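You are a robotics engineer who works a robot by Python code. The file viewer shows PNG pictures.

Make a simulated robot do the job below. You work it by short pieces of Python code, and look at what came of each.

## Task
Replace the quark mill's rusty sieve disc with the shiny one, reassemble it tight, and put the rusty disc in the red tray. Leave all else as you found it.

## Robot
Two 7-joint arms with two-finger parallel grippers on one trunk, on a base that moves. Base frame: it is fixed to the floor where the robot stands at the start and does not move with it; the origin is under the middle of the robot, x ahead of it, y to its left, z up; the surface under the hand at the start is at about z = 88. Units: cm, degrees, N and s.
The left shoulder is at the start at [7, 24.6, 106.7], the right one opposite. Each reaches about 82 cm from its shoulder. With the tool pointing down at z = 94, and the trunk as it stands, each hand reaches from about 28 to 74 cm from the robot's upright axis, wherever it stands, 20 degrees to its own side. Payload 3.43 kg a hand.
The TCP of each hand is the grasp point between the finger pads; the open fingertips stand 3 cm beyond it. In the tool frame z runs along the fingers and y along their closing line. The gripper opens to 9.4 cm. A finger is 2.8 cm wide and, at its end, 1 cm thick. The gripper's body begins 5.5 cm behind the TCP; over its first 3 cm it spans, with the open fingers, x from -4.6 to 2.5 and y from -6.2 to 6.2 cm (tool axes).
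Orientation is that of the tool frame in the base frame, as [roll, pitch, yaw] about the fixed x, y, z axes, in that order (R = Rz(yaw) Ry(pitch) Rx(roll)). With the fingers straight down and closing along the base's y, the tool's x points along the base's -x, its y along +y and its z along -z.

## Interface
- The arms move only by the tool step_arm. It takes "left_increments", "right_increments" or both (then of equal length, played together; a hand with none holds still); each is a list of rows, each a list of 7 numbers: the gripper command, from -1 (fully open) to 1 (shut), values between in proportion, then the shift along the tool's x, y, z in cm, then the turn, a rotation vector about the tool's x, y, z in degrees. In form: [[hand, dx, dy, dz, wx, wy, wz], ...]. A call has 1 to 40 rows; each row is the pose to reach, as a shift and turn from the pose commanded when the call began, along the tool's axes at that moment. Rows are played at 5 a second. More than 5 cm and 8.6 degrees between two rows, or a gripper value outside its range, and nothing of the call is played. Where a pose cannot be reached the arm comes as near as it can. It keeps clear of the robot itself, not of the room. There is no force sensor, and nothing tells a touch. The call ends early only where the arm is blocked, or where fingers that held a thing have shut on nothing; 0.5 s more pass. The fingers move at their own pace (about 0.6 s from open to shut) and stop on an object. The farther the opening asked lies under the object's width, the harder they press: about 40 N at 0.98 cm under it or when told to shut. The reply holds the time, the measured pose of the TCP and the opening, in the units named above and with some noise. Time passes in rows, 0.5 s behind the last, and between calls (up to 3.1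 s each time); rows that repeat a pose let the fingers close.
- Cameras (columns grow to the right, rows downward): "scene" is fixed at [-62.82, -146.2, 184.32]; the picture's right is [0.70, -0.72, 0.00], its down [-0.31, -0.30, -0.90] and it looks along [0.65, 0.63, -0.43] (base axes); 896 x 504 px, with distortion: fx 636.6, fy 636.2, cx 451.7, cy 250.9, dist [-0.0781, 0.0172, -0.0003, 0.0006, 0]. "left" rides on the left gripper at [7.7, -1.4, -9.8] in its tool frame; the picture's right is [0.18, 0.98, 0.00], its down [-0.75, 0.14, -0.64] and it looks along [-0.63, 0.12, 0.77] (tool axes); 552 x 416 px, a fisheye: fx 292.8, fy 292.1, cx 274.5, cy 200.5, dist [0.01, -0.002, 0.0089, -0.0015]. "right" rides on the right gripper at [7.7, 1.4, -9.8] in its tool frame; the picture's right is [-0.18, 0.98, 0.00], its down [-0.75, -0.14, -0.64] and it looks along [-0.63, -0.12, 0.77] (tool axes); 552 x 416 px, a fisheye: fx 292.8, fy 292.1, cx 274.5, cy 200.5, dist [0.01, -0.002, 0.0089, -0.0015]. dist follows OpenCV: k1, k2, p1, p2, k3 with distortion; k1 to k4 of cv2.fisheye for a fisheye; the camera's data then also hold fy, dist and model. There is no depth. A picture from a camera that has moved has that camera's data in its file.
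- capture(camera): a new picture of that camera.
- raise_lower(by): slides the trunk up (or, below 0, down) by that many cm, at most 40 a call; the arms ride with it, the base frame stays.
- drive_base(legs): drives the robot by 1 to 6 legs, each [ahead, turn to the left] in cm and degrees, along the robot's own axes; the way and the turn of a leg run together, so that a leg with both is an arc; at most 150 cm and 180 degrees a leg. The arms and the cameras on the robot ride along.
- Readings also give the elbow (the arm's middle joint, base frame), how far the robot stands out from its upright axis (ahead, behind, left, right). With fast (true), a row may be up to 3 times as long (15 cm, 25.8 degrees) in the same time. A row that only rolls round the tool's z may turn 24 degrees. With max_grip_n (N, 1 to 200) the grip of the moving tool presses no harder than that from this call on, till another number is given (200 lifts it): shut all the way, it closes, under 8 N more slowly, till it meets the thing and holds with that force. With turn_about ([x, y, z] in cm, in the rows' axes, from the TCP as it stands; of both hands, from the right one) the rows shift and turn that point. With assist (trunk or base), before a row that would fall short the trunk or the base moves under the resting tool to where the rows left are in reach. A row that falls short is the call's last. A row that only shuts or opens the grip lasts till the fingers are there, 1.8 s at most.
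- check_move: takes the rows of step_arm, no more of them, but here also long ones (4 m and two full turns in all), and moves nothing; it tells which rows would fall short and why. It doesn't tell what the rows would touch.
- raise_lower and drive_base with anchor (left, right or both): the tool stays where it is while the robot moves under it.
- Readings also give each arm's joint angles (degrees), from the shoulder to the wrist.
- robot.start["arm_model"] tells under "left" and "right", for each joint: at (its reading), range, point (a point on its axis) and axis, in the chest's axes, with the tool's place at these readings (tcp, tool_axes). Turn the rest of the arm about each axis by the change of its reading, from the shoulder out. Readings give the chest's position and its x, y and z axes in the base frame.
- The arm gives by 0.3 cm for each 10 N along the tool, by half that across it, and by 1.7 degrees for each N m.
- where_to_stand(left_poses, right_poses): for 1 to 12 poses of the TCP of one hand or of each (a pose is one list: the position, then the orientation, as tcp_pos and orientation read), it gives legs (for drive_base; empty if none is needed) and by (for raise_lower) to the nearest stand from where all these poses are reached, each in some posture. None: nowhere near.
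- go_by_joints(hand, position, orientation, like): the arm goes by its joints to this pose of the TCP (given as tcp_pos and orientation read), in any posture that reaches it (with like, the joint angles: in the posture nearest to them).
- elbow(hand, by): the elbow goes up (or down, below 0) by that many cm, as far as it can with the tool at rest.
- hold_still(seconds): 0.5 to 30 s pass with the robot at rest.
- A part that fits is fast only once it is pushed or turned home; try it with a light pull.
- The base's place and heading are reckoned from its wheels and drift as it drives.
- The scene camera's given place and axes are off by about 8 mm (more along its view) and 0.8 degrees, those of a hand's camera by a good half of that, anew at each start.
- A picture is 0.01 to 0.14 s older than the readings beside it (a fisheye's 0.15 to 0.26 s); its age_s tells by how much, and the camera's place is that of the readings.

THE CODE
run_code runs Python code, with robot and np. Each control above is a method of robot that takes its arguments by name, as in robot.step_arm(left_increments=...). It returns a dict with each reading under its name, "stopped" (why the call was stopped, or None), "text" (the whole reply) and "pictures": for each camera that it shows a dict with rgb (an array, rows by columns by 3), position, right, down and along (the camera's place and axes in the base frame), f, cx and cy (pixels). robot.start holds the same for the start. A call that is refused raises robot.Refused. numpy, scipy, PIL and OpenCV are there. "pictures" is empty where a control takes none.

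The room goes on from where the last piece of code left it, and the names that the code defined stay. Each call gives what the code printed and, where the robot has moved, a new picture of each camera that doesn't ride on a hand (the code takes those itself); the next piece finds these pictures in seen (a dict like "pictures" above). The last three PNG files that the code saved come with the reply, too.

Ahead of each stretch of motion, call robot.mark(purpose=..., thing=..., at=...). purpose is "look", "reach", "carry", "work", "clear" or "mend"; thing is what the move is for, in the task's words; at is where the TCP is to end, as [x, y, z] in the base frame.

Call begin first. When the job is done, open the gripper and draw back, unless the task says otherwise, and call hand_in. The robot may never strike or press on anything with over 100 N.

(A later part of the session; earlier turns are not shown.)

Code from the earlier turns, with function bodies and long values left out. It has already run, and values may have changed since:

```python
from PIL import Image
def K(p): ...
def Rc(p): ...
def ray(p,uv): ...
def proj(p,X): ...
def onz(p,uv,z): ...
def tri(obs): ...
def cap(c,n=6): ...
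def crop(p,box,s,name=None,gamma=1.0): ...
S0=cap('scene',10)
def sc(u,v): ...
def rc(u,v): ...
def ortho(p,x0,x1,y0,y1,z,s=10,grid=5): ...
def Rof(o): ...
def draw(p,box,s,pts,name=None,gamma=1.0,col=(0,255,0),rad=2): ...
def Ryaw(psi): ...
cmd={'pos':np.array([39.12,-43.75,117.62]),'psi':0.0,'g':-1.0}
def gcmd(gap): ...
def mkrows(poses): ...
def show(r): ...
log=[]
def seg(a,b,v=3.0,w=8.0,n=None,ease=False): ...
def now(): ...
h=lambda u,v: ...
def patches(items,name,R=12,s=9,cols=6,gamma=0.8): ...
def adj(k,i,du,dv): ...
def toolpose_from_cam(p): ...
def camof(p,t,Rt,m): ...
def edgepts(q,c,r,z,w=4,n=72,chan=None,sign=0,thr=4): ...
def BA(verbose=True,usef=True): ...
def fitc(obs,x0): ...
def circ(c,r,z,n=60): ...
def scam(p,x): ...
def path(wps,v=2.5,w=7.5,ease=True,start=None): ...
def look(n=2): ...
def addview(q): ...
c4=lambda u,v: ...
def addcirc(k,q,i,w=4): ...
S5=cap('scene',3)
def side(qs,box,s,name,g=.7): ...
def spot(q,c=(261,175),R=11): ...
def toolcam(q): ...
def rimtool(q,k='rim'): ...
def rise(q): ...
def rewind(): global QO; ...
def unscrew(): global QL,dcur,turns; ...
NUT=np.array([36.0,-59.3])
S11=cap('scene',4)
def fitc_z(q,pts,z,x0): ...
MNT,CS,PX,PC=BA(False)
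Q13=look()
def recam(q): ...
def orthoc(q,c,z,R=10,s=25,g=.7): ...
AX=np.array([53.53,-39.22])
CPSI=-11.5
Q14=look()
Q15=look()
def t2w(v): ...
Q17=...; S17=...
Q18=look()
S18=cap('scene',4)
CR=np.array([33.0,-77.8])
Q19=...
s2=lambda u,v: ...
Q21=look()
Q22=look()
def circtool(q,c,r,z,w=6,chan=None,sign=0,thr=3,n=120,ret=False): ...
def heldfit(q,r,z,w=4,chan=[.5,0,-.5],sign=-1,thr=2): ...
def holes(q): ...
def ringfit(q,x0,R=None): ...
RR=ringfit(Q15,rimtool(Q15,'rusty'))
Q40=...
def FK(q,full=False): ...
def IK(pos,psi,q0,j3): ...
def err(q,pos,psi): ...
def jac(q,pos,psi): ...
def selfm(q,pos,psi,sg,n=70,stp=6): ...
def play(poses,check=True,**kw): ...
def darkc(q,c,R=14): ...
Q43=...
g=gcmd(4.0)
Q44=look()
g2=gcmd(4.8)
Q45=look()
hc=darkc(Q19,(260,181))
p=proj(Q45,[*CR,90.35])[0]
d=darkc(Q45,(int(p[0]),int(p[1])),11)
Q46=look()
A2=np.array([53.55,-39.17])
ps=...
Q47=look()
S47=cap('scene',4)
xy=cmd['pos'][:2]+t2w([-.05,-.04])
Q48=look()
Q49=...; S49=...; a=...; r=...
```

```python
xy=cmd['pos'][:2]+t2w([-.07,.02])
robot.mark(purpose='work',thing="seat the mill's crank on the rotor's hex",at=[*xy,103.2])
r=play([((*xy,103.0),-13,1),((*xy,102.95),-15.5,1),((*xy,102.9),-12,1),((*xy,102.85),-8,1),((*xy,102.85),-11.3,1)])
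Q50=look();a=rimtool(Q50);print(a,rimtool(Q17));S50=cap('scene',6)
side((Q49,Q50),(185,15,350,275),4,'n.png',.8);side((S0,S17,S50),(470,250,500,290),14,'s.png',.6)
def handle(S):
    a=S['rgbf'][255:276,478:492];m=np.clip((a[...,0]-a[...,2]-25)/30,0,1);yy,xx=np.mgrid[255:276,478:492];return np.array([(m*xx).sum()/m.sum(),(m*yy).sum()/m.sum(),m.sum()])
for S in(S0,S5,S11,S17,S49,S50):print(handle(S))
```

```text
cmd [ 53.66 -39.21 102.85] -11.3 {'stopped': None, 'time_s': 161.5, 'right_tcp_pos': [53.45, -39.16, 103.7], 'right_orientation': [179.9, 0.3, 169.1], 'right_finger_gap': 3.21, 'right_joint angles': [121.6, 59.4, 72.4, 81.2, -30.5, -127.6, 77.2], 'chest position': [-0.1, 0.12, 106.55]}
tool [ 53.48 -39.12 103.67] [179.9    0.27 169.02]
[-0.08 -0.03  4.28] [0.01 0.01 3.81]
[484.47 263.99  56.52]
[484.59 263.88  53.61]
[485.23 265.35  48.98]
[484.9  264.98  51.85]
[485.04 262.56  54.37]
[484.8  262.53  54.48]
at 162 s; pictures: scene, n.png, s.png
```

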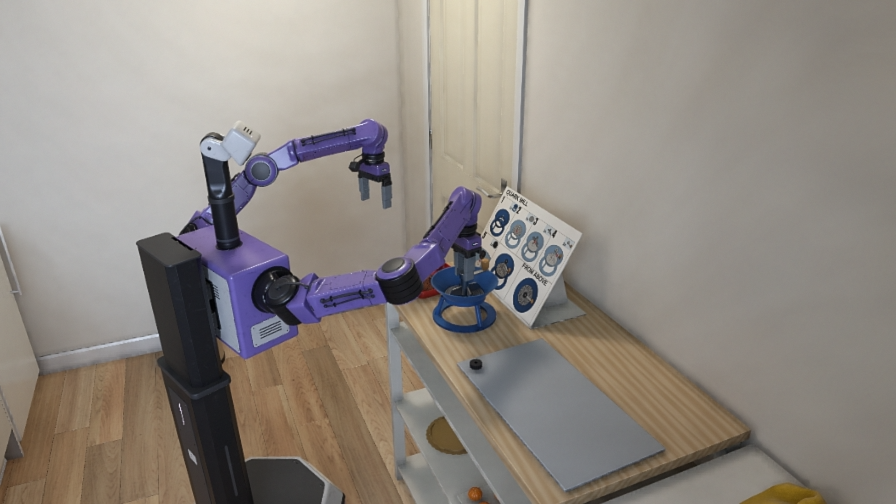

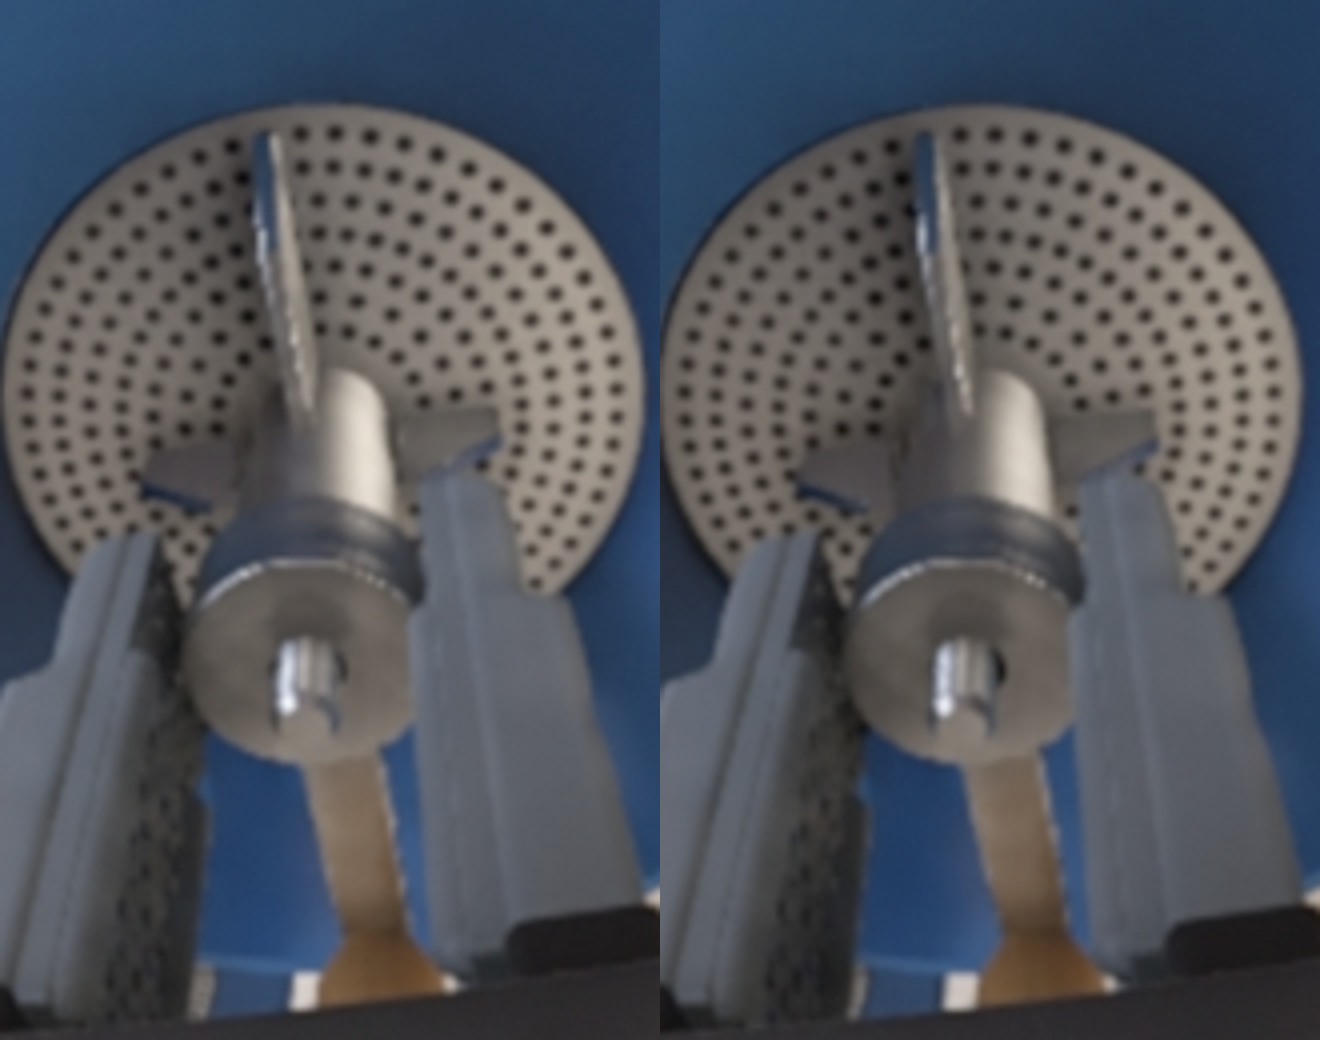

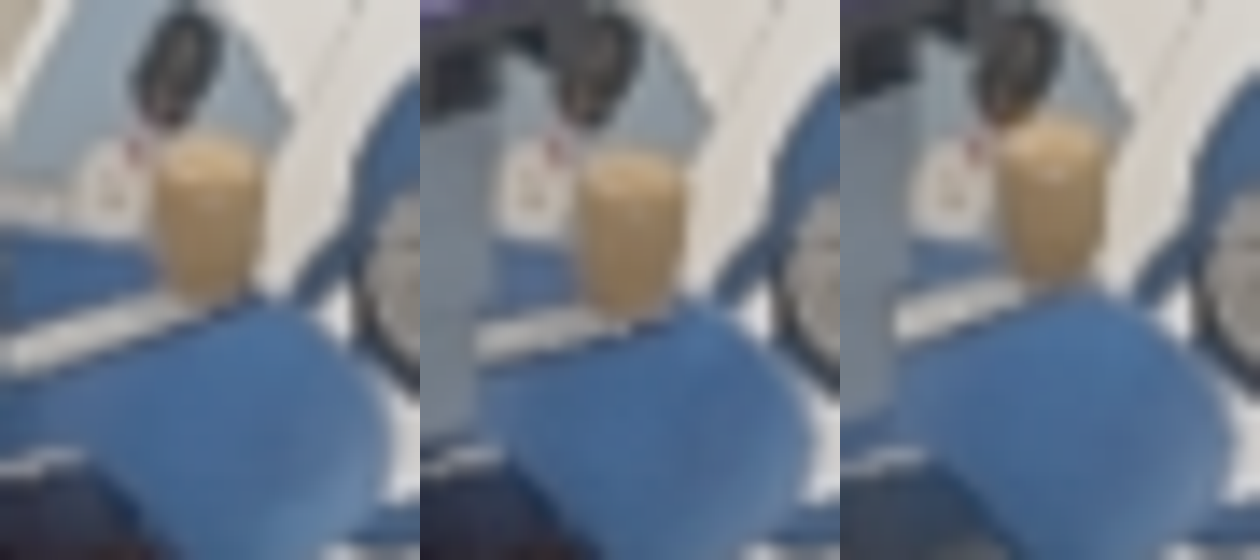

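```python
xy=cmd['pos'][:2]+t2w([-.04,0])
robot.mark(purpose='mend',thing="seat the mill's crank on the rotor's hex",at=[*xy,103.2])
r=play([((*xy,103.4),-11.3,1),((*xy,103.8),-11.3,1)])
Q51=look();a=rimtool(Q51);print(a,ringfit(Q51,a+[0,0,4.12],RR))
side((Q17,Q51),(185,15,350,275),4,'n.png',.8)
Image.fromarray(np.hstack([orthoc(q,AX,101.1,2,100) for q in(recam(Q21),Q44,Q47)])).save('o.png')
```

```text
cmd [ 53.7  -39.22 103.8 ] -11.3 {'stopped': None, 'time_s': 162.4, 'right_tcp_pos': [53.41, -39.28, 104.0], 'right_orientation': [179.9, 0.0, 168.9], 'right_finger_gap': 3.21, 'right_joint angles': [122.3, 59.1, 71.8, 80.8, -29.5, -128.3, 77.7], 'chest position': [-0.16, 0.0, 106.6]}
tool [ 53.43 -39.23 103.95] [179.91  -0.06 168.84]
[-0.11  0.01  4.49] (array([-0.1 ,  0.06,  8.61]), np.int64(47))
at 162 s; pictures: scene, n.png, o.png
```

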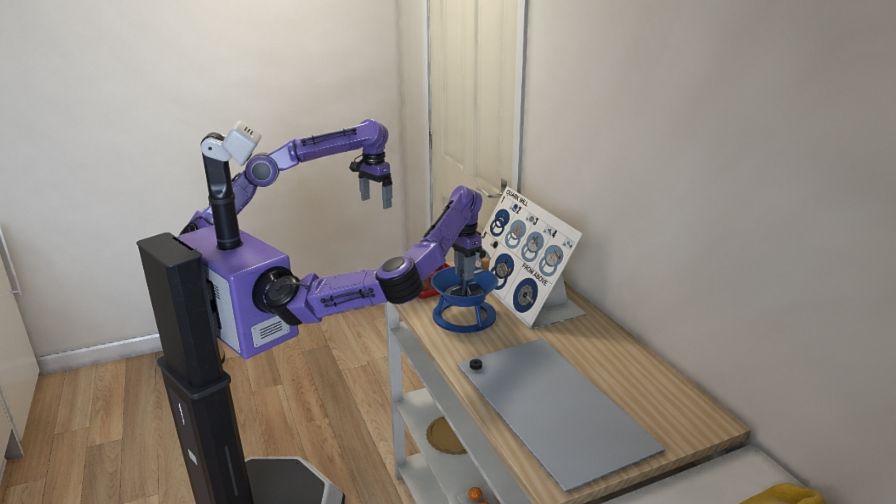

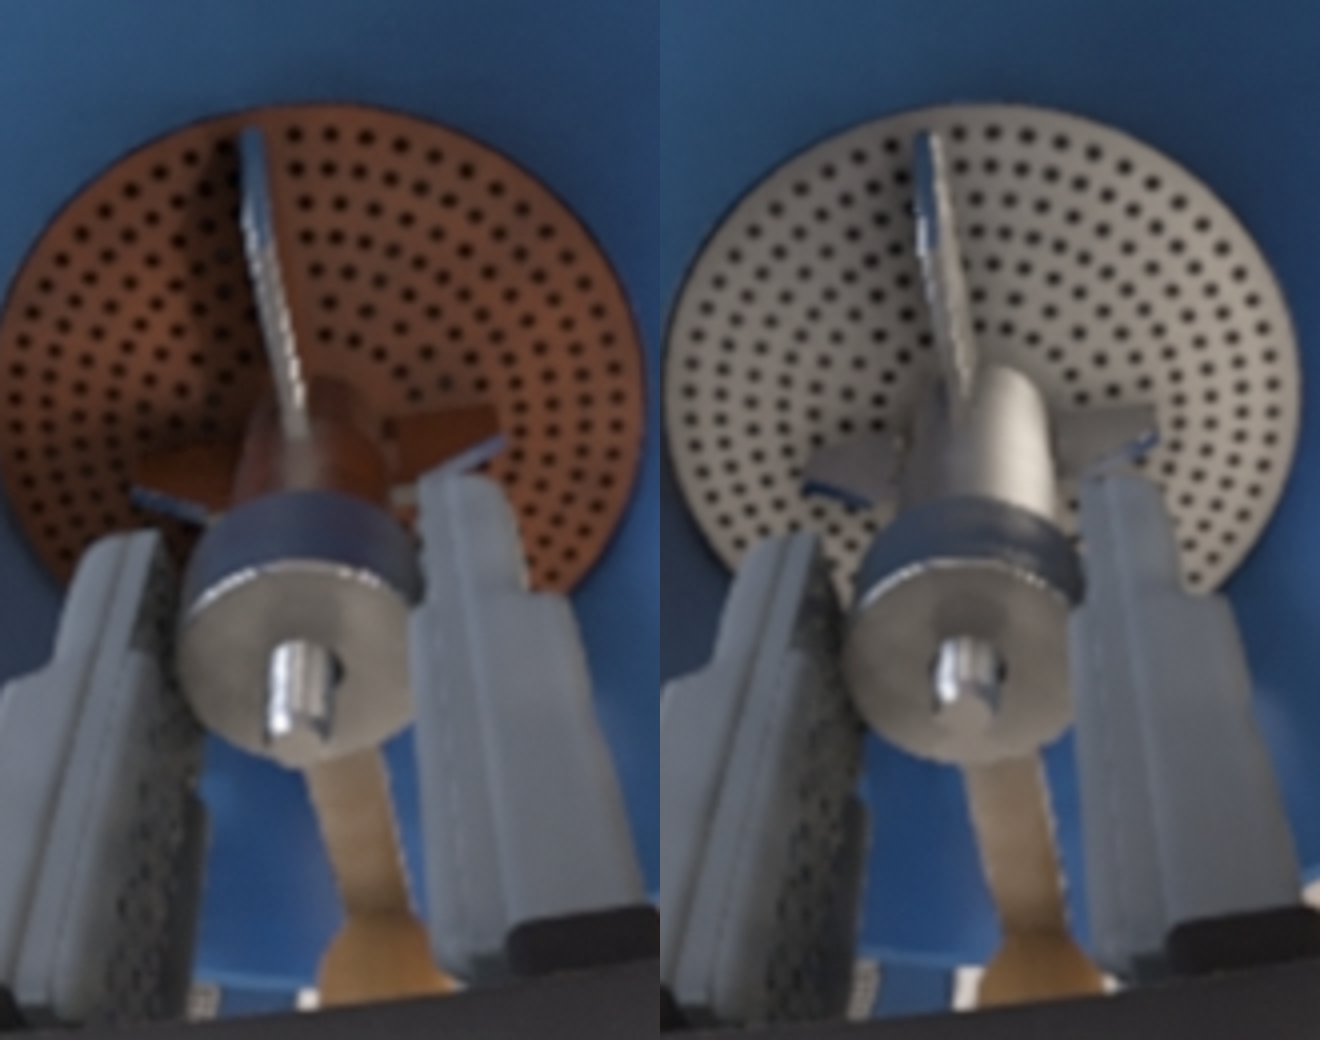

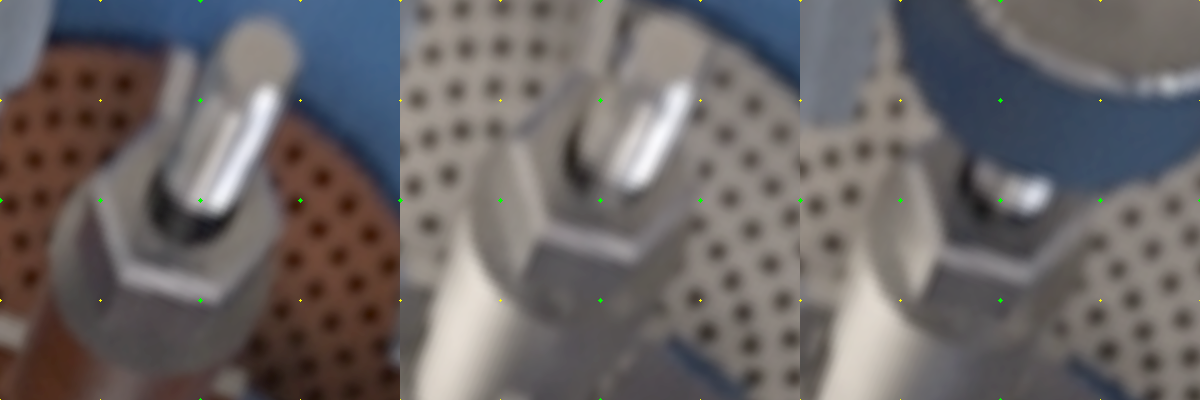

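```python
xy=cmd['pos'][:2]+t2w([-.2,.02])
r=play([((*xy,103.8),-11.3,1),((*xy,103.55),-11.3,1),((*xy,103.25),-11.3,1),((*xy,103.0),-11.3,1),((*xy,102.8),-11.3,1)])
Q52=look();a=rimtool(Q52);print(a,ringfit(Q52,a+[0,0,4.12],RR));S52=cap('scene',4);print(handle(S52))
side((Q17,Q52),(185,15,350,275),4,'n.png',.8)
```

```text
cmd [ 53.9  -39.24 102.8 ] -11.3 {'stopped': None, 'time_s': 163.7, 'right_tcp_pos': [53.59, -39.27, 103.6], 'right_orientation': [179.9, 0.1, 169.0], 'right_finger_gap': 3.21, 'right_joint angles': [121.9, 59.0, 71.7, 80.7, -30.3, -127.3, 76.9], 'chest position': [-0.3, -0.03, 106.66]}
tool [ 53.51 -39.19 103.63] [179.87   0.08 168.97]
[-0.07  0.02  4.28] (array([-0.07,  0.07,  8.39]), np.int64(46))
[485.06 262.5   54.  ]
at 164 s; pictures: scene, n.png
```

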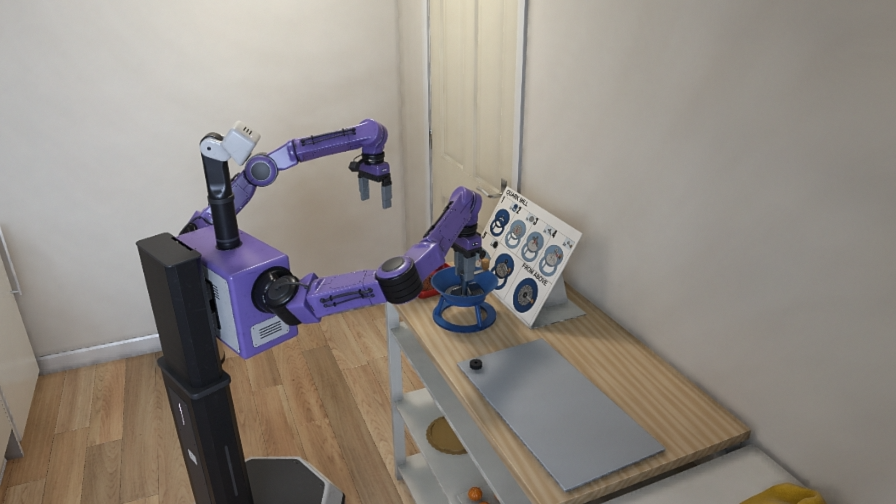

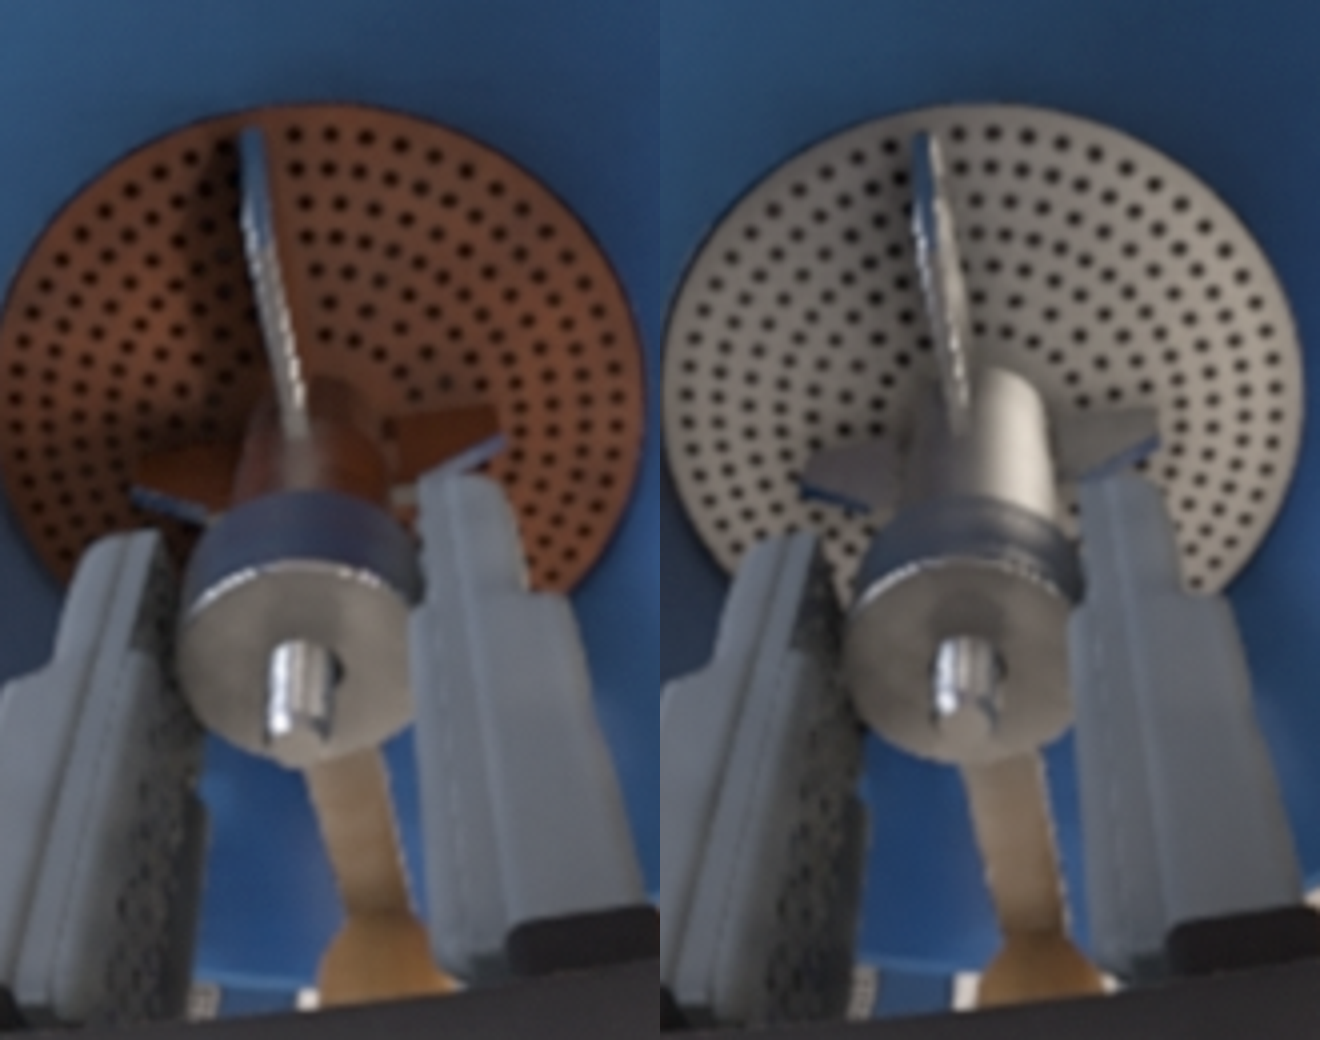

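```python
n4=lambda u,v:(185+(u%660)/4-.5,15+v/4-.5)
for q,uv,z in((Q17,n4(297,740),3.81-3.89),(Q52,n4(962,728),4.28-3.89),(Q51,n4(964,715),4.49-3.89)):print(onz(toolcam(q),[uv],z))
tiles=[]
for q in(Q17,Q18,Q46,Q47,Q48,Q52):
    tc=toolcam(q);tiles.append(draw(q,(220,130,300,215),5.5,proj(tc,np.vstack([circ([0,0],1.58,1.4,36),circ([0,0],.43,1.4,12),circ([0,0],1.62,3.0,36)[np.r_[0:7,30:36]]])),None,.8,rad=1))
Image.fromarray(np.vstack([np.hstack(tiles[:3]),np.hstack(tiles[3:])])).save('n.png')
for l in log[-8:]:print(l[1]['right_tcp_pos'],l[1]['chest position'],l[1]['robot x, y, heading'],l[1]['chest axes'],FK(l[1]['right_joint angles'])[0])
```

```text
[[ 0.11 -0.02 -0.08]]
[[-0.11 -0.02  0.39]]
[[-0.09  0.    0.6 ]]
[32.97, -77.89, 94.59] [0.06, 0.04, 106.57] [-0.02, -0.07, 0.1] [[1.0, 0.0, 0.0], [0.0, 1.0, 0.0004], [0.0, -0.0004, 1.0]] [ 32.97 -77.82  94.66]
[32.94, -77.68, 91.93] [0.08, 0.03, 106.57] [-0.02, -0.07, 0.1] [[1.0, 0.0, -0.0002], [0.0, 1.0, 0.0005], [0.0002, -0.0005, 1.0]] [ 32.97 -77.55  92.07]
[53.53, -39.23, 107.44] [0.04, -0.05, 106.78] [-0.02, -0.07, 0.1] [[1.0, 0.0, -0.0004], [0.0, 1.0, 0.0001], [0.0004, -0.0001, 1.0]] [ 53.52 -39.04 107.4 ]
[53.41, -39.15, 104.81] [0.03, -0.08, 106.78] [-0.02, -0.07, 0.1] [[1.0, 0.0, -0.0003], [0.0, 1.0, 0.0004], [0.0003, -0.0004, 1.0]] [ 53.42 -39.11 104.78]
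[53.45, -39.2, 103.7] [-0.0, -0.0, 106.53] [-0.02, -0.07, 0.1] [[1.0, 0.0, 0.0004], [0.0, 1.0, -0.0002], [-0.0004, 0.0002, 1.0]] [ 53.49 -39.23 103.68]
[53.45, -39.16, 103.7] [-0.1, 0.12, 106.55] [-0.02, -0.07, 0.1] [[1.0, -0.0001, 0.0015], [0.0001, 1.0, -0.0005], [-0.0015, 0.0005, 1.0]] [ 53.59 -39.19 103.66]
[53.41, -39.28, 104.0] [-0.16, 0.0, 106.6] [-0.02, -0.07, 0.1] [[1.0, 0.0, 0.0005], [0.0, 1.0, 0.0003], [-0.0005, -0.0003, 1.0]] [ 53.5  -39.2  103.97]
[53.59, -39.27, 103.6] [-0.3, -0.03, 106.66] [-0.02, -0.07, 0.1] [[1.0, -0.0001, 0.0022], [0.0001, 1.0, -0.0003], [-0.0022, 0.0003, 1.0]] [ 53.72 -39.19 103.61]
at 164 s; pictures: n.png
```

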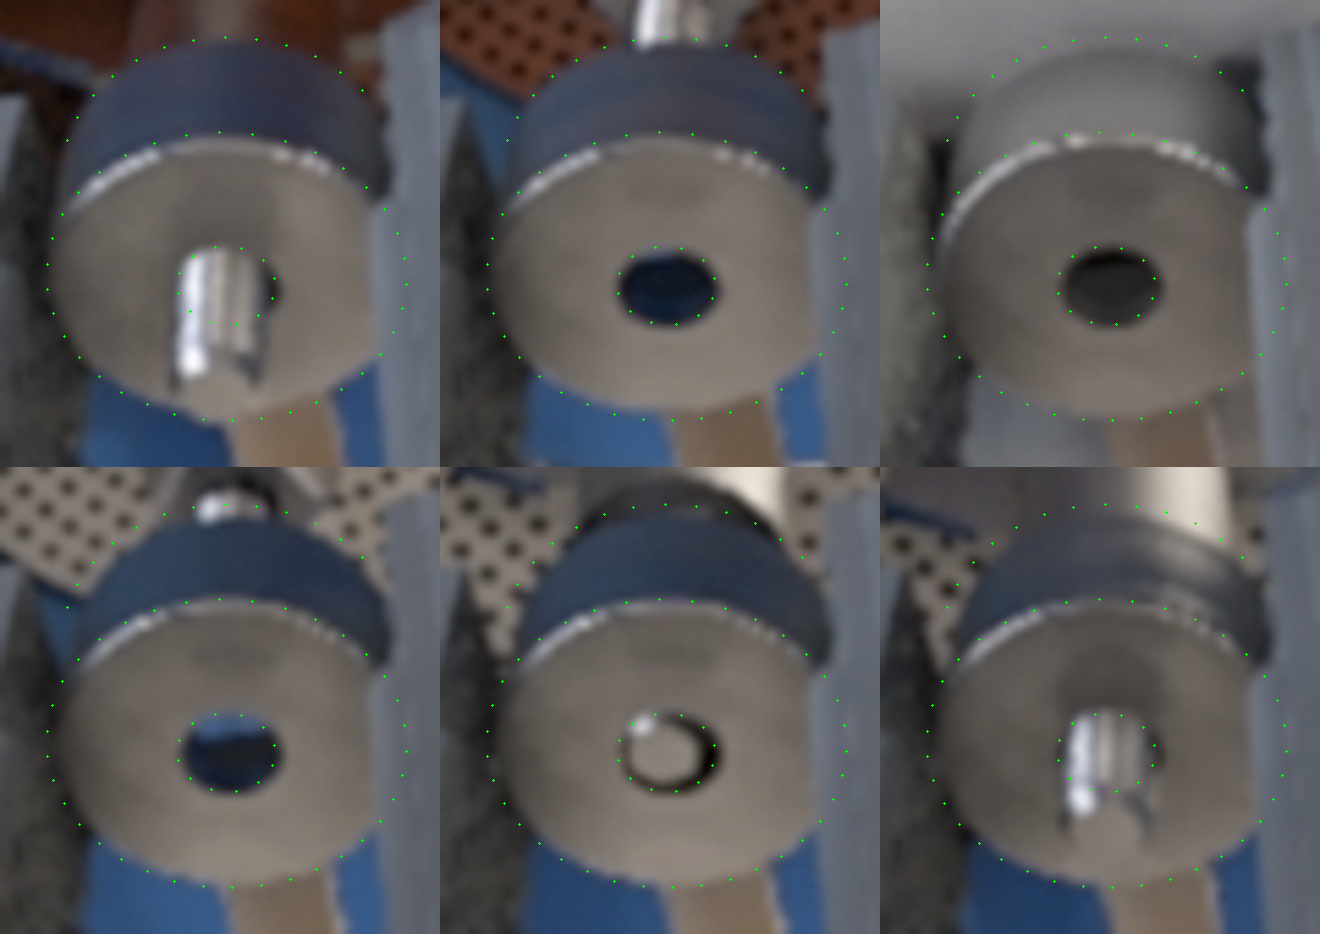

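```python
xy=cmd['pos'][:2]+t2w([0,-.05])
r=play([((*xy,103.1),-11.3,1),((*xy,103.3),-11.3,1)])
Q53=look();a=rimtool(Q53);print(a,ringfit(Q53,a+[0,0,4.12],RR),r['chest axes'])
side((Q17,Q52,Q53),(220,130,300,215),5.5,'n.png',.8)
```

```text
cmd [ 53.89 -39.29 103.3 ] -11.3 {'stopped': None, 'time_s': 164.3, 'right_tcp_pos': [53.59, -39.27, 103.6], 'right_orientation': [179.9, 0.0, 169.0], 'right_finger_gap': 3.21, 'right_joint angles': [122.2, 59.0, 71.4, 80.7, -30.0, -127.5, 77.0], 'chest position': [-0.19, -0.04, 106.59]}
tool [ 53.5  -39.2  103.58] [179.93  -0.05 168.92]
[-0.08  0.02  4.28] (array([-0.07,  0.06,  8.39]), np.int64(46)) [[1.0, 0.0001, 0.0016], [-0.0001, 1.0, 0.0], [-0.0016, 0.0, 1.0]]
at 164 s; pictures: scene, n.png
```

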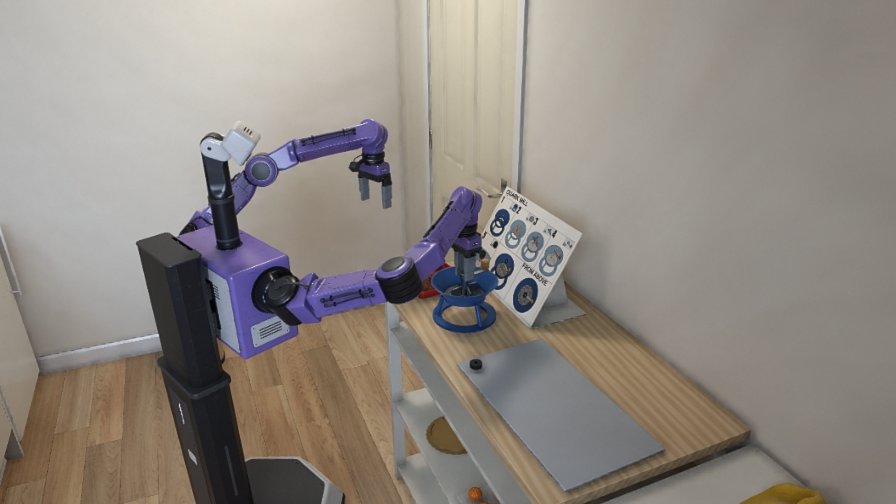

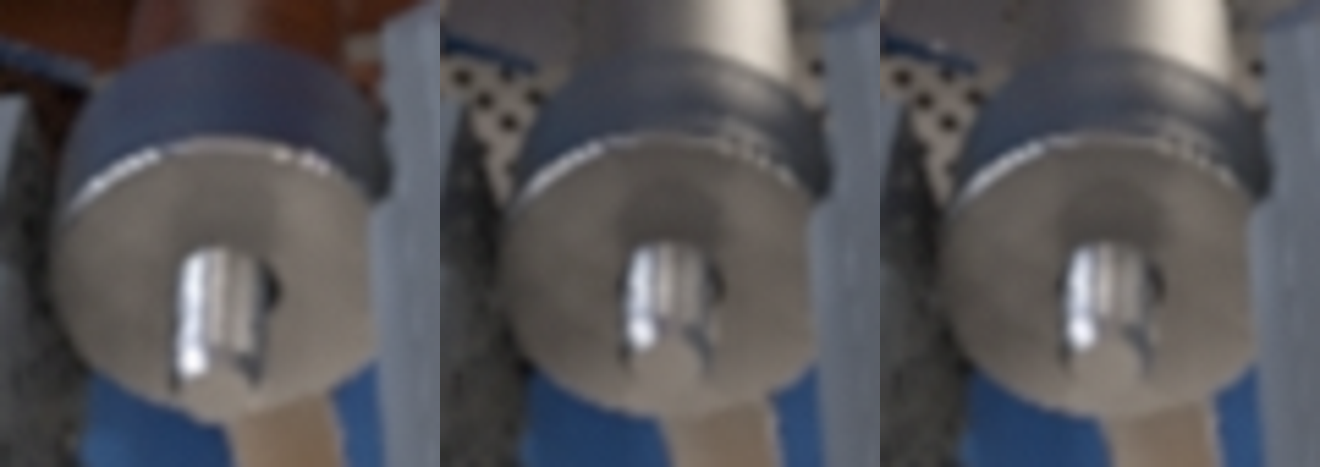

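```python
def millcam(q):
    # camera in a frame with the mill's axis at (0,0) and true heights
    a=rimtool(q);Rt=q['tp'][1];t=np.array([0,0,99.37])-Rt@a
    return camof(q,t,Rt,MNT)
M={k:millcam(q) for k,q in dict(a17=Q17,a18=Q18,a21=Q21,a22=Q22,a43=Q43,a44=Q44,a47=Q47,a48=Q48,a51=Q51,a53=Q53).items()}
Image.fromarray(np.vstack([np.hstack([orthoc(M[k],(0,0),101.1,2,100) for k in ks]) for ks in(('a22','a21','a18'),('a43','a44','a47'))])).save('o.png')
Image.fromarray(np.vstack([np.hstack([orthoc(M[k],(-2,0),96.4,4,55) for k in ks]) for ks in(('a17','a21','a18'),('a53','a48','a47'))])).save('o2.png')
S53=cap('scene',8)
side((S18,S47,S17,S53),(445,262,485,300),8.3,'s.png',.6)
```

```text
at 164 s; pictures: o.png, o2.png, s.png
```

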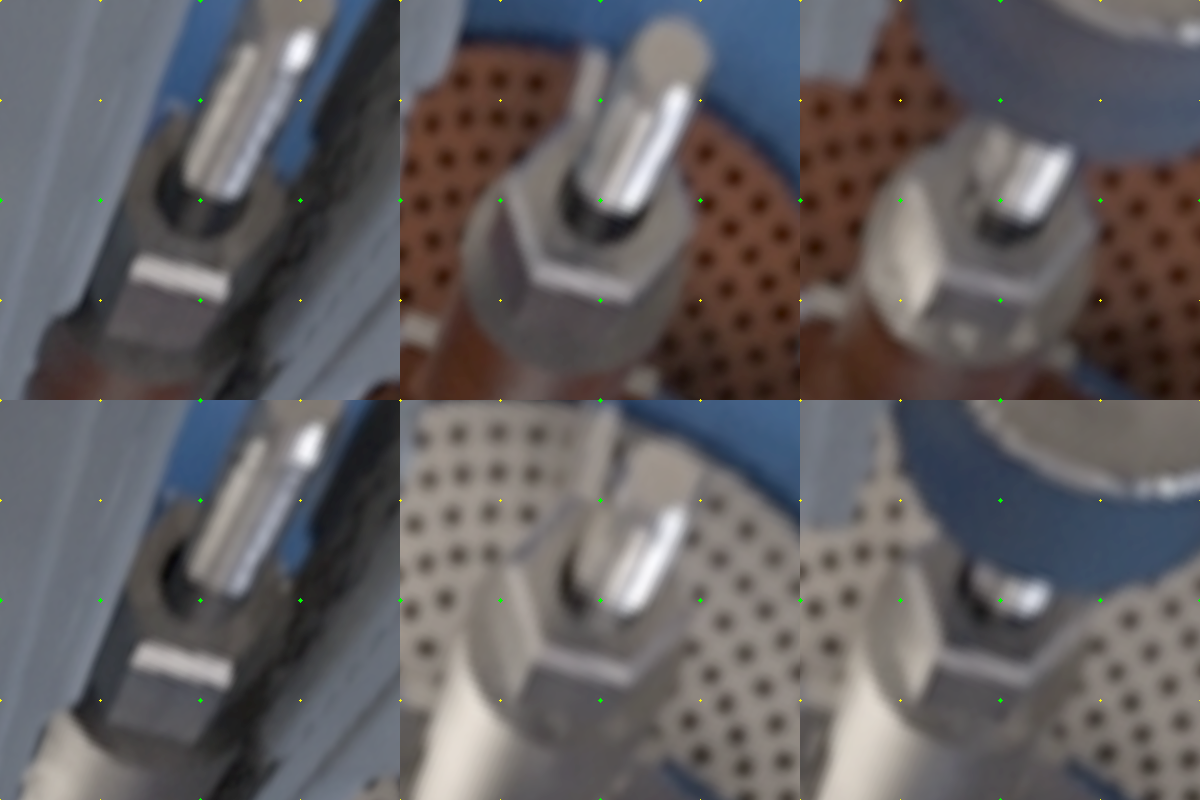

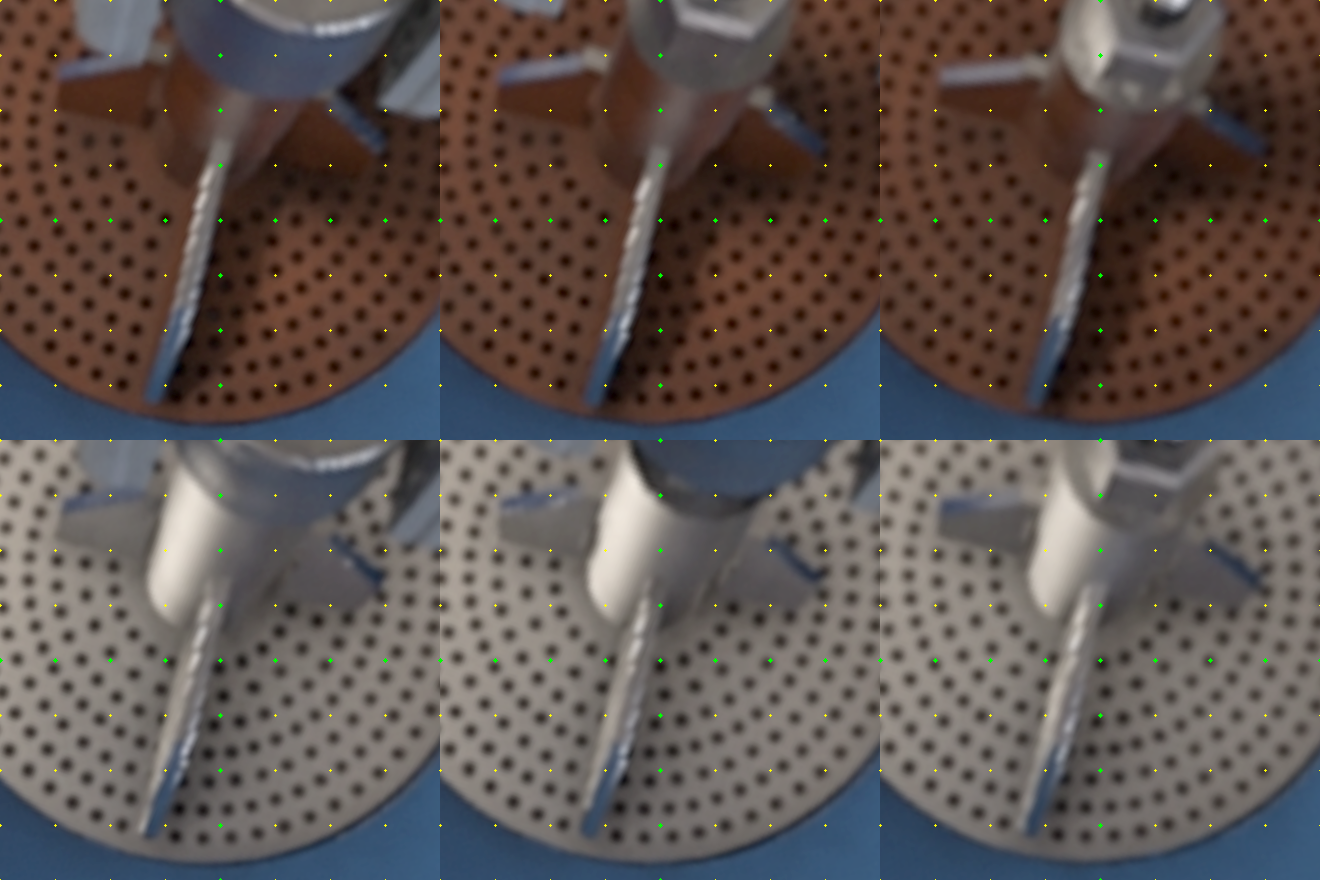

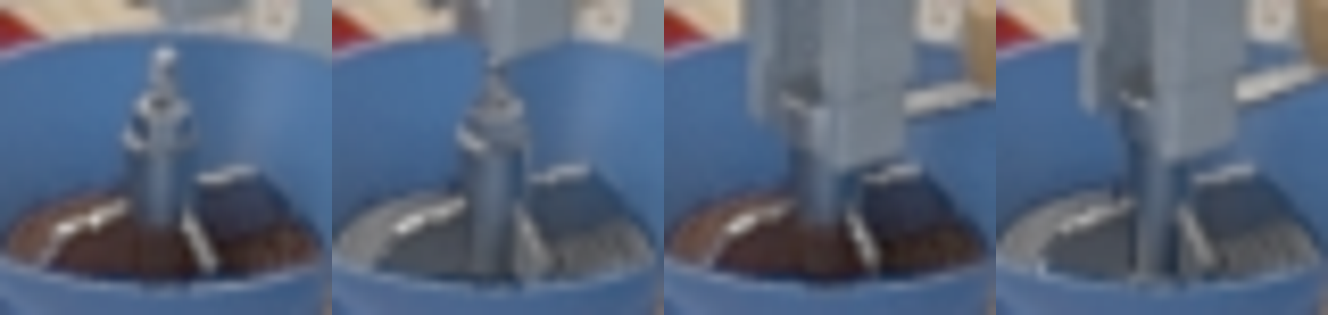

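```python
r=play([((53.6,-39.23,103.4),-11.3,1),((53.42,-39.2,103.4),-11.3,1),((53.4,-39.2,103.15),-11.3,1),((53.4,-39.2,102.85),-11.3,1)])
Q54=look();a=rimtool(Q54);print(a,ringfit(Q54,a+[0,0,4.12],RR),r['chest axes']);S54=cap('scene',4);print(handle(S54))
side((Q17,Q53,Q54),(220,130,300,215),5.5,'n.png',.8)
```

```text
cmd [ 53.4  -39.2  102.85] -11.3 {'stopped': None, 'time_s': 165.3, 'right_tcp_pos': [53.34, -39.05, 103.66], 'right_orientation': [-180.0, 0.6, 168.9], 'right_finger_gap': 3.21, 'right_joint angles': [122.7, 59.9, 71.3, 82.3, -30.8, -126.9, 77.3], 'chest position': [0.02, 0.06, 106.59]}
tool [ 53.34 -39.06 103.59] [179.96   0.55 168.91]
[-0.15 -0.09  4.29] (array([-0.14, -0.04,  8.38]), np.int64(47)) [[1.0, 0.0005, 0.0001], [-0.0005, 1.0, -0.0004], [-0.0001, 0.0004, 1.0]]
[484.19 262.33  60.56]
at 165 s; pictures: scene, n.png
```

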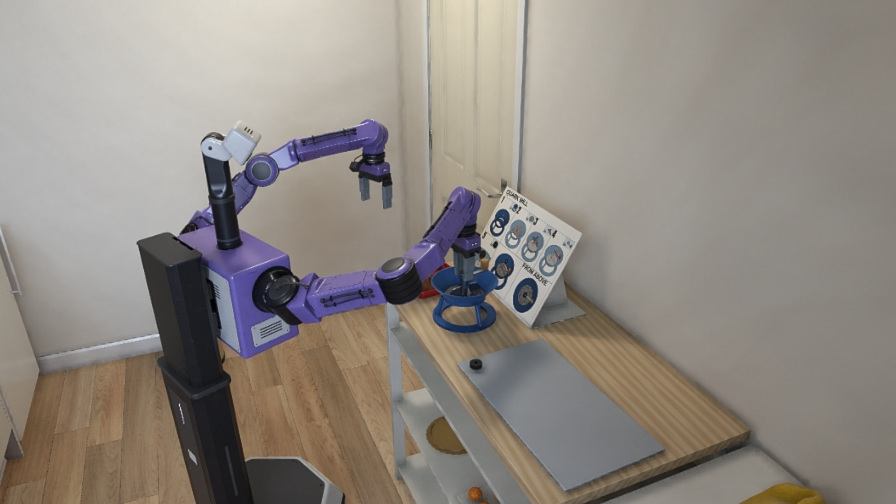

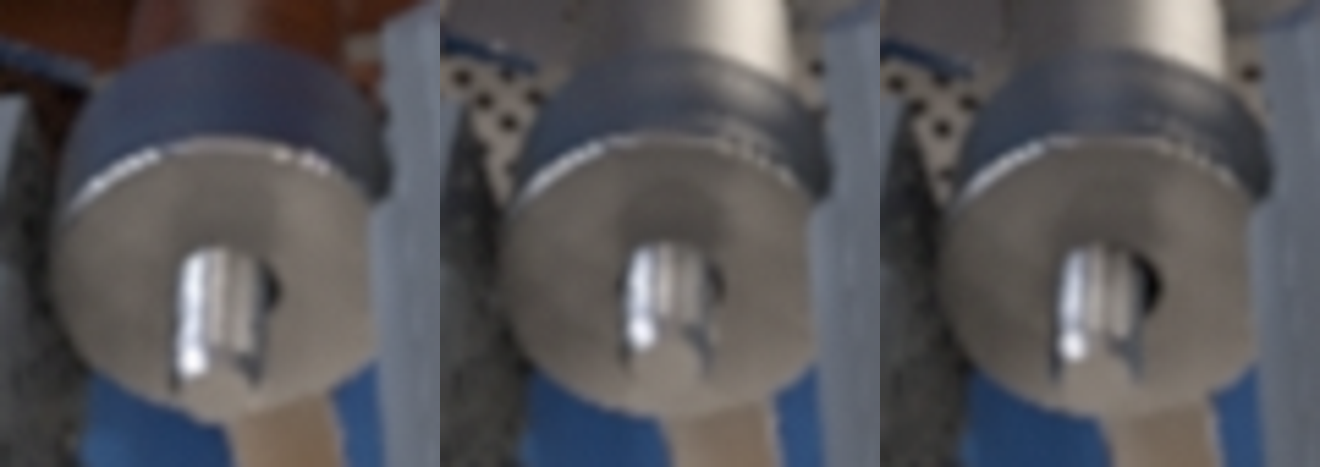

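```python
xy=cmd['pos'][:2]+t2w([.02,-.12])
r=play([((*xy,103.5),-11.3,1),((*xy,103.45),-11.3,1),((*xy,103.25),-11.3,1),((*xy,103.0),-11.3,1)])
Q55=look();a=rimtool(Q55);print(a,ringfit(Q55,a+[0,0,4.12],RR),r['chest axes']);S55=cap('scene',4);print(handle(S55))
side((Q17,Q54,Q55),(220,130,300,215),5.5,'n.png',.8)
```

```text
cmd [ 53.36 -39.31 103.  ] -11.3 {'stopped': None, 'time_s': 167.2, 'right_tcp_pos': [53.26, -39.2, 103.3], 'right_orientation': [179.8, 0.1, 168.9], 'right_finger_gap': 3.21, 'right_joint angles': [121.2, 60.4, 73.0, 82.4, -30.9, -127.6, 77.8], 'chest position': [0.05, 0.04, 106.56]}
tool [ 53.27 -39.17 103.27] [179.83   0.15 168.85]
[-0.24  0.08  3.89] (array([-0.23,  0.13,  8.01]), np.int64(47)) [[1.0, 0.0001, -0.0003], [-0.0001, 1.0, -0.0002], [0.0003, 0.0002, 1.0]]
[484.88 264.06  49.44]
at 167 s; pictures: scene, n.png
```

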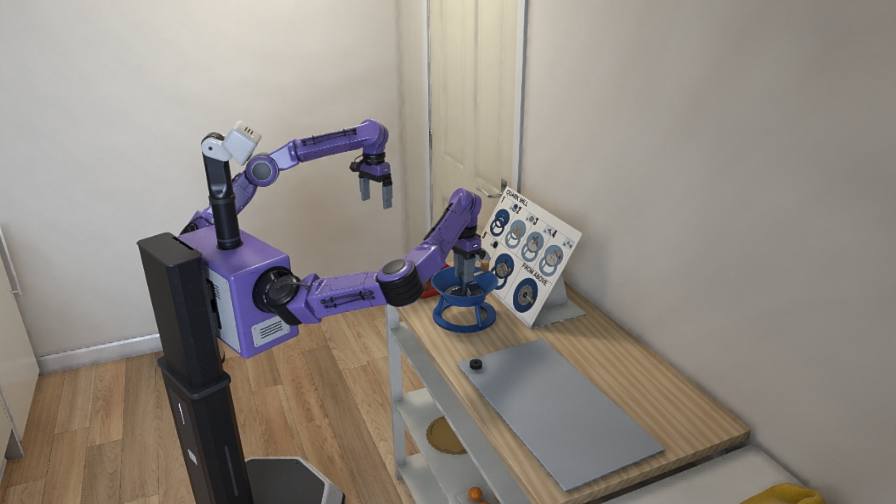

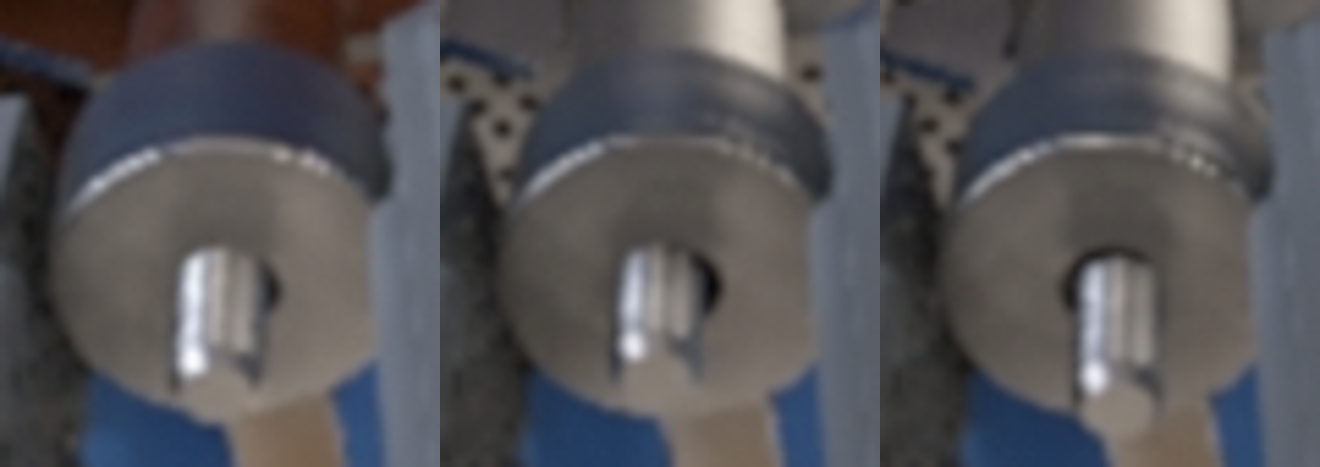

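```python
cmd['pos']=np.array([53.3,-39.25,103.22]);cmd['psi']=-11.15
xy=cmd['pos'][:2].copy();g=gcmd(5.0);ps0=cmd['psi']
robot.mark(purpose='clear',thing="the mill's crank",at=[*xy,107.5])
r=play([(cmd['pos'].copy(),ps0,g),((*xy,104.3),ps0,g),((*xy,106.5),ps0,g),((*xy,107.5),ps0,g)])
Q56=look();print(rimtool(Q56))
robot.mark(purpose='reach',thing="the mill's black knob",at=[*NUT,92.1])
NP=np.array([36.05,-59.28])
ps=path([((49,-45,108.3),15,g),((38,-57.3,100),85,g),((*NP,95.5),100,g)],v=3.0)
r=play(ps)
Q57=look();S57=cap('scene',6)
side((Q15,Q56),(185,15,350,275),4,'n.png',.8);side((S11,S57),(435,245,500,305),10,'s.png',.6);side((Q14,Q57),(130,0,420,280),2.3,'r.png')
print(handle(S11),handle(S57))
for q in(Q13,Q14,Q57,Q40):
    p=proj(q,[*NP,90.07])[0];d=darkc(q,(int(round(p[0])),int(round(p[1]))),11 if q is not Q40 else 7);print(d,onz(q,[d[:2]],90.07),onz(toolcam(q),[d[:2]],q['tp'][0][2]-90.07))
```

```text
cmd [ 53.3  -39.25 107.5 ] -11.2 {'stopped': None, 'time_s': 168.7, 'right_tcp_pos': [53.3, -39.27, 107.57], 'right_orientation': [179.8, 0.1, 168.9], 'right_finger_gap': 5.0, 'right_joint angles': [126.7, 56.8, 70.6, 77.3, -23.9, -133.7, 80.0], 'chest position': [0.09, -0.07, 106.68]}
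tool [ 53.28 -39.28 107.53] [179.78   0.11 168.84]
[-0.21  0.17  8.04]
cmd [ 36.05 -59.28  95.5 ] 100.0 {'stopped': None, 'time_s': 172.5, 'right_tcp_pos': [36.06, -59.17, 95.41], 'right_orientation': [-179.8, 0.3, -80.0], 'right_finger_gap': 5.0, 'right_joint angles': [121.7, 102.5, 76.4, 97.3, -41.6, -138.1, -52.3], 'chest position': [0.03, -0.03, 106.71]}
tool [ 35.97 -59.16  95.39] [-179.75    0.22  -80.01]
[485.23 265.35  48.98] [486.24 261.92   9.02]
[261.09 176.06   7.38] [[ 36.07 -59.18  90.07]] [[-0.13 -0.02  2.02]]
[262.58 143.06   6.33] [[ 36.08 -59.12  90.07]] [[-0.17 -0.03  5.5 ]]
[262.37 142.04   6.36] [[ 35.99 -59.13  90.07]] [[ 0.   -0.    5.32]]
[263.98  38.36   4.18] [[ 36.14 -59.41  90.07]] [[ 4.07  0.63 18.27]]
at 173 s; pictures: scene, n.png, s.png, r.png
```

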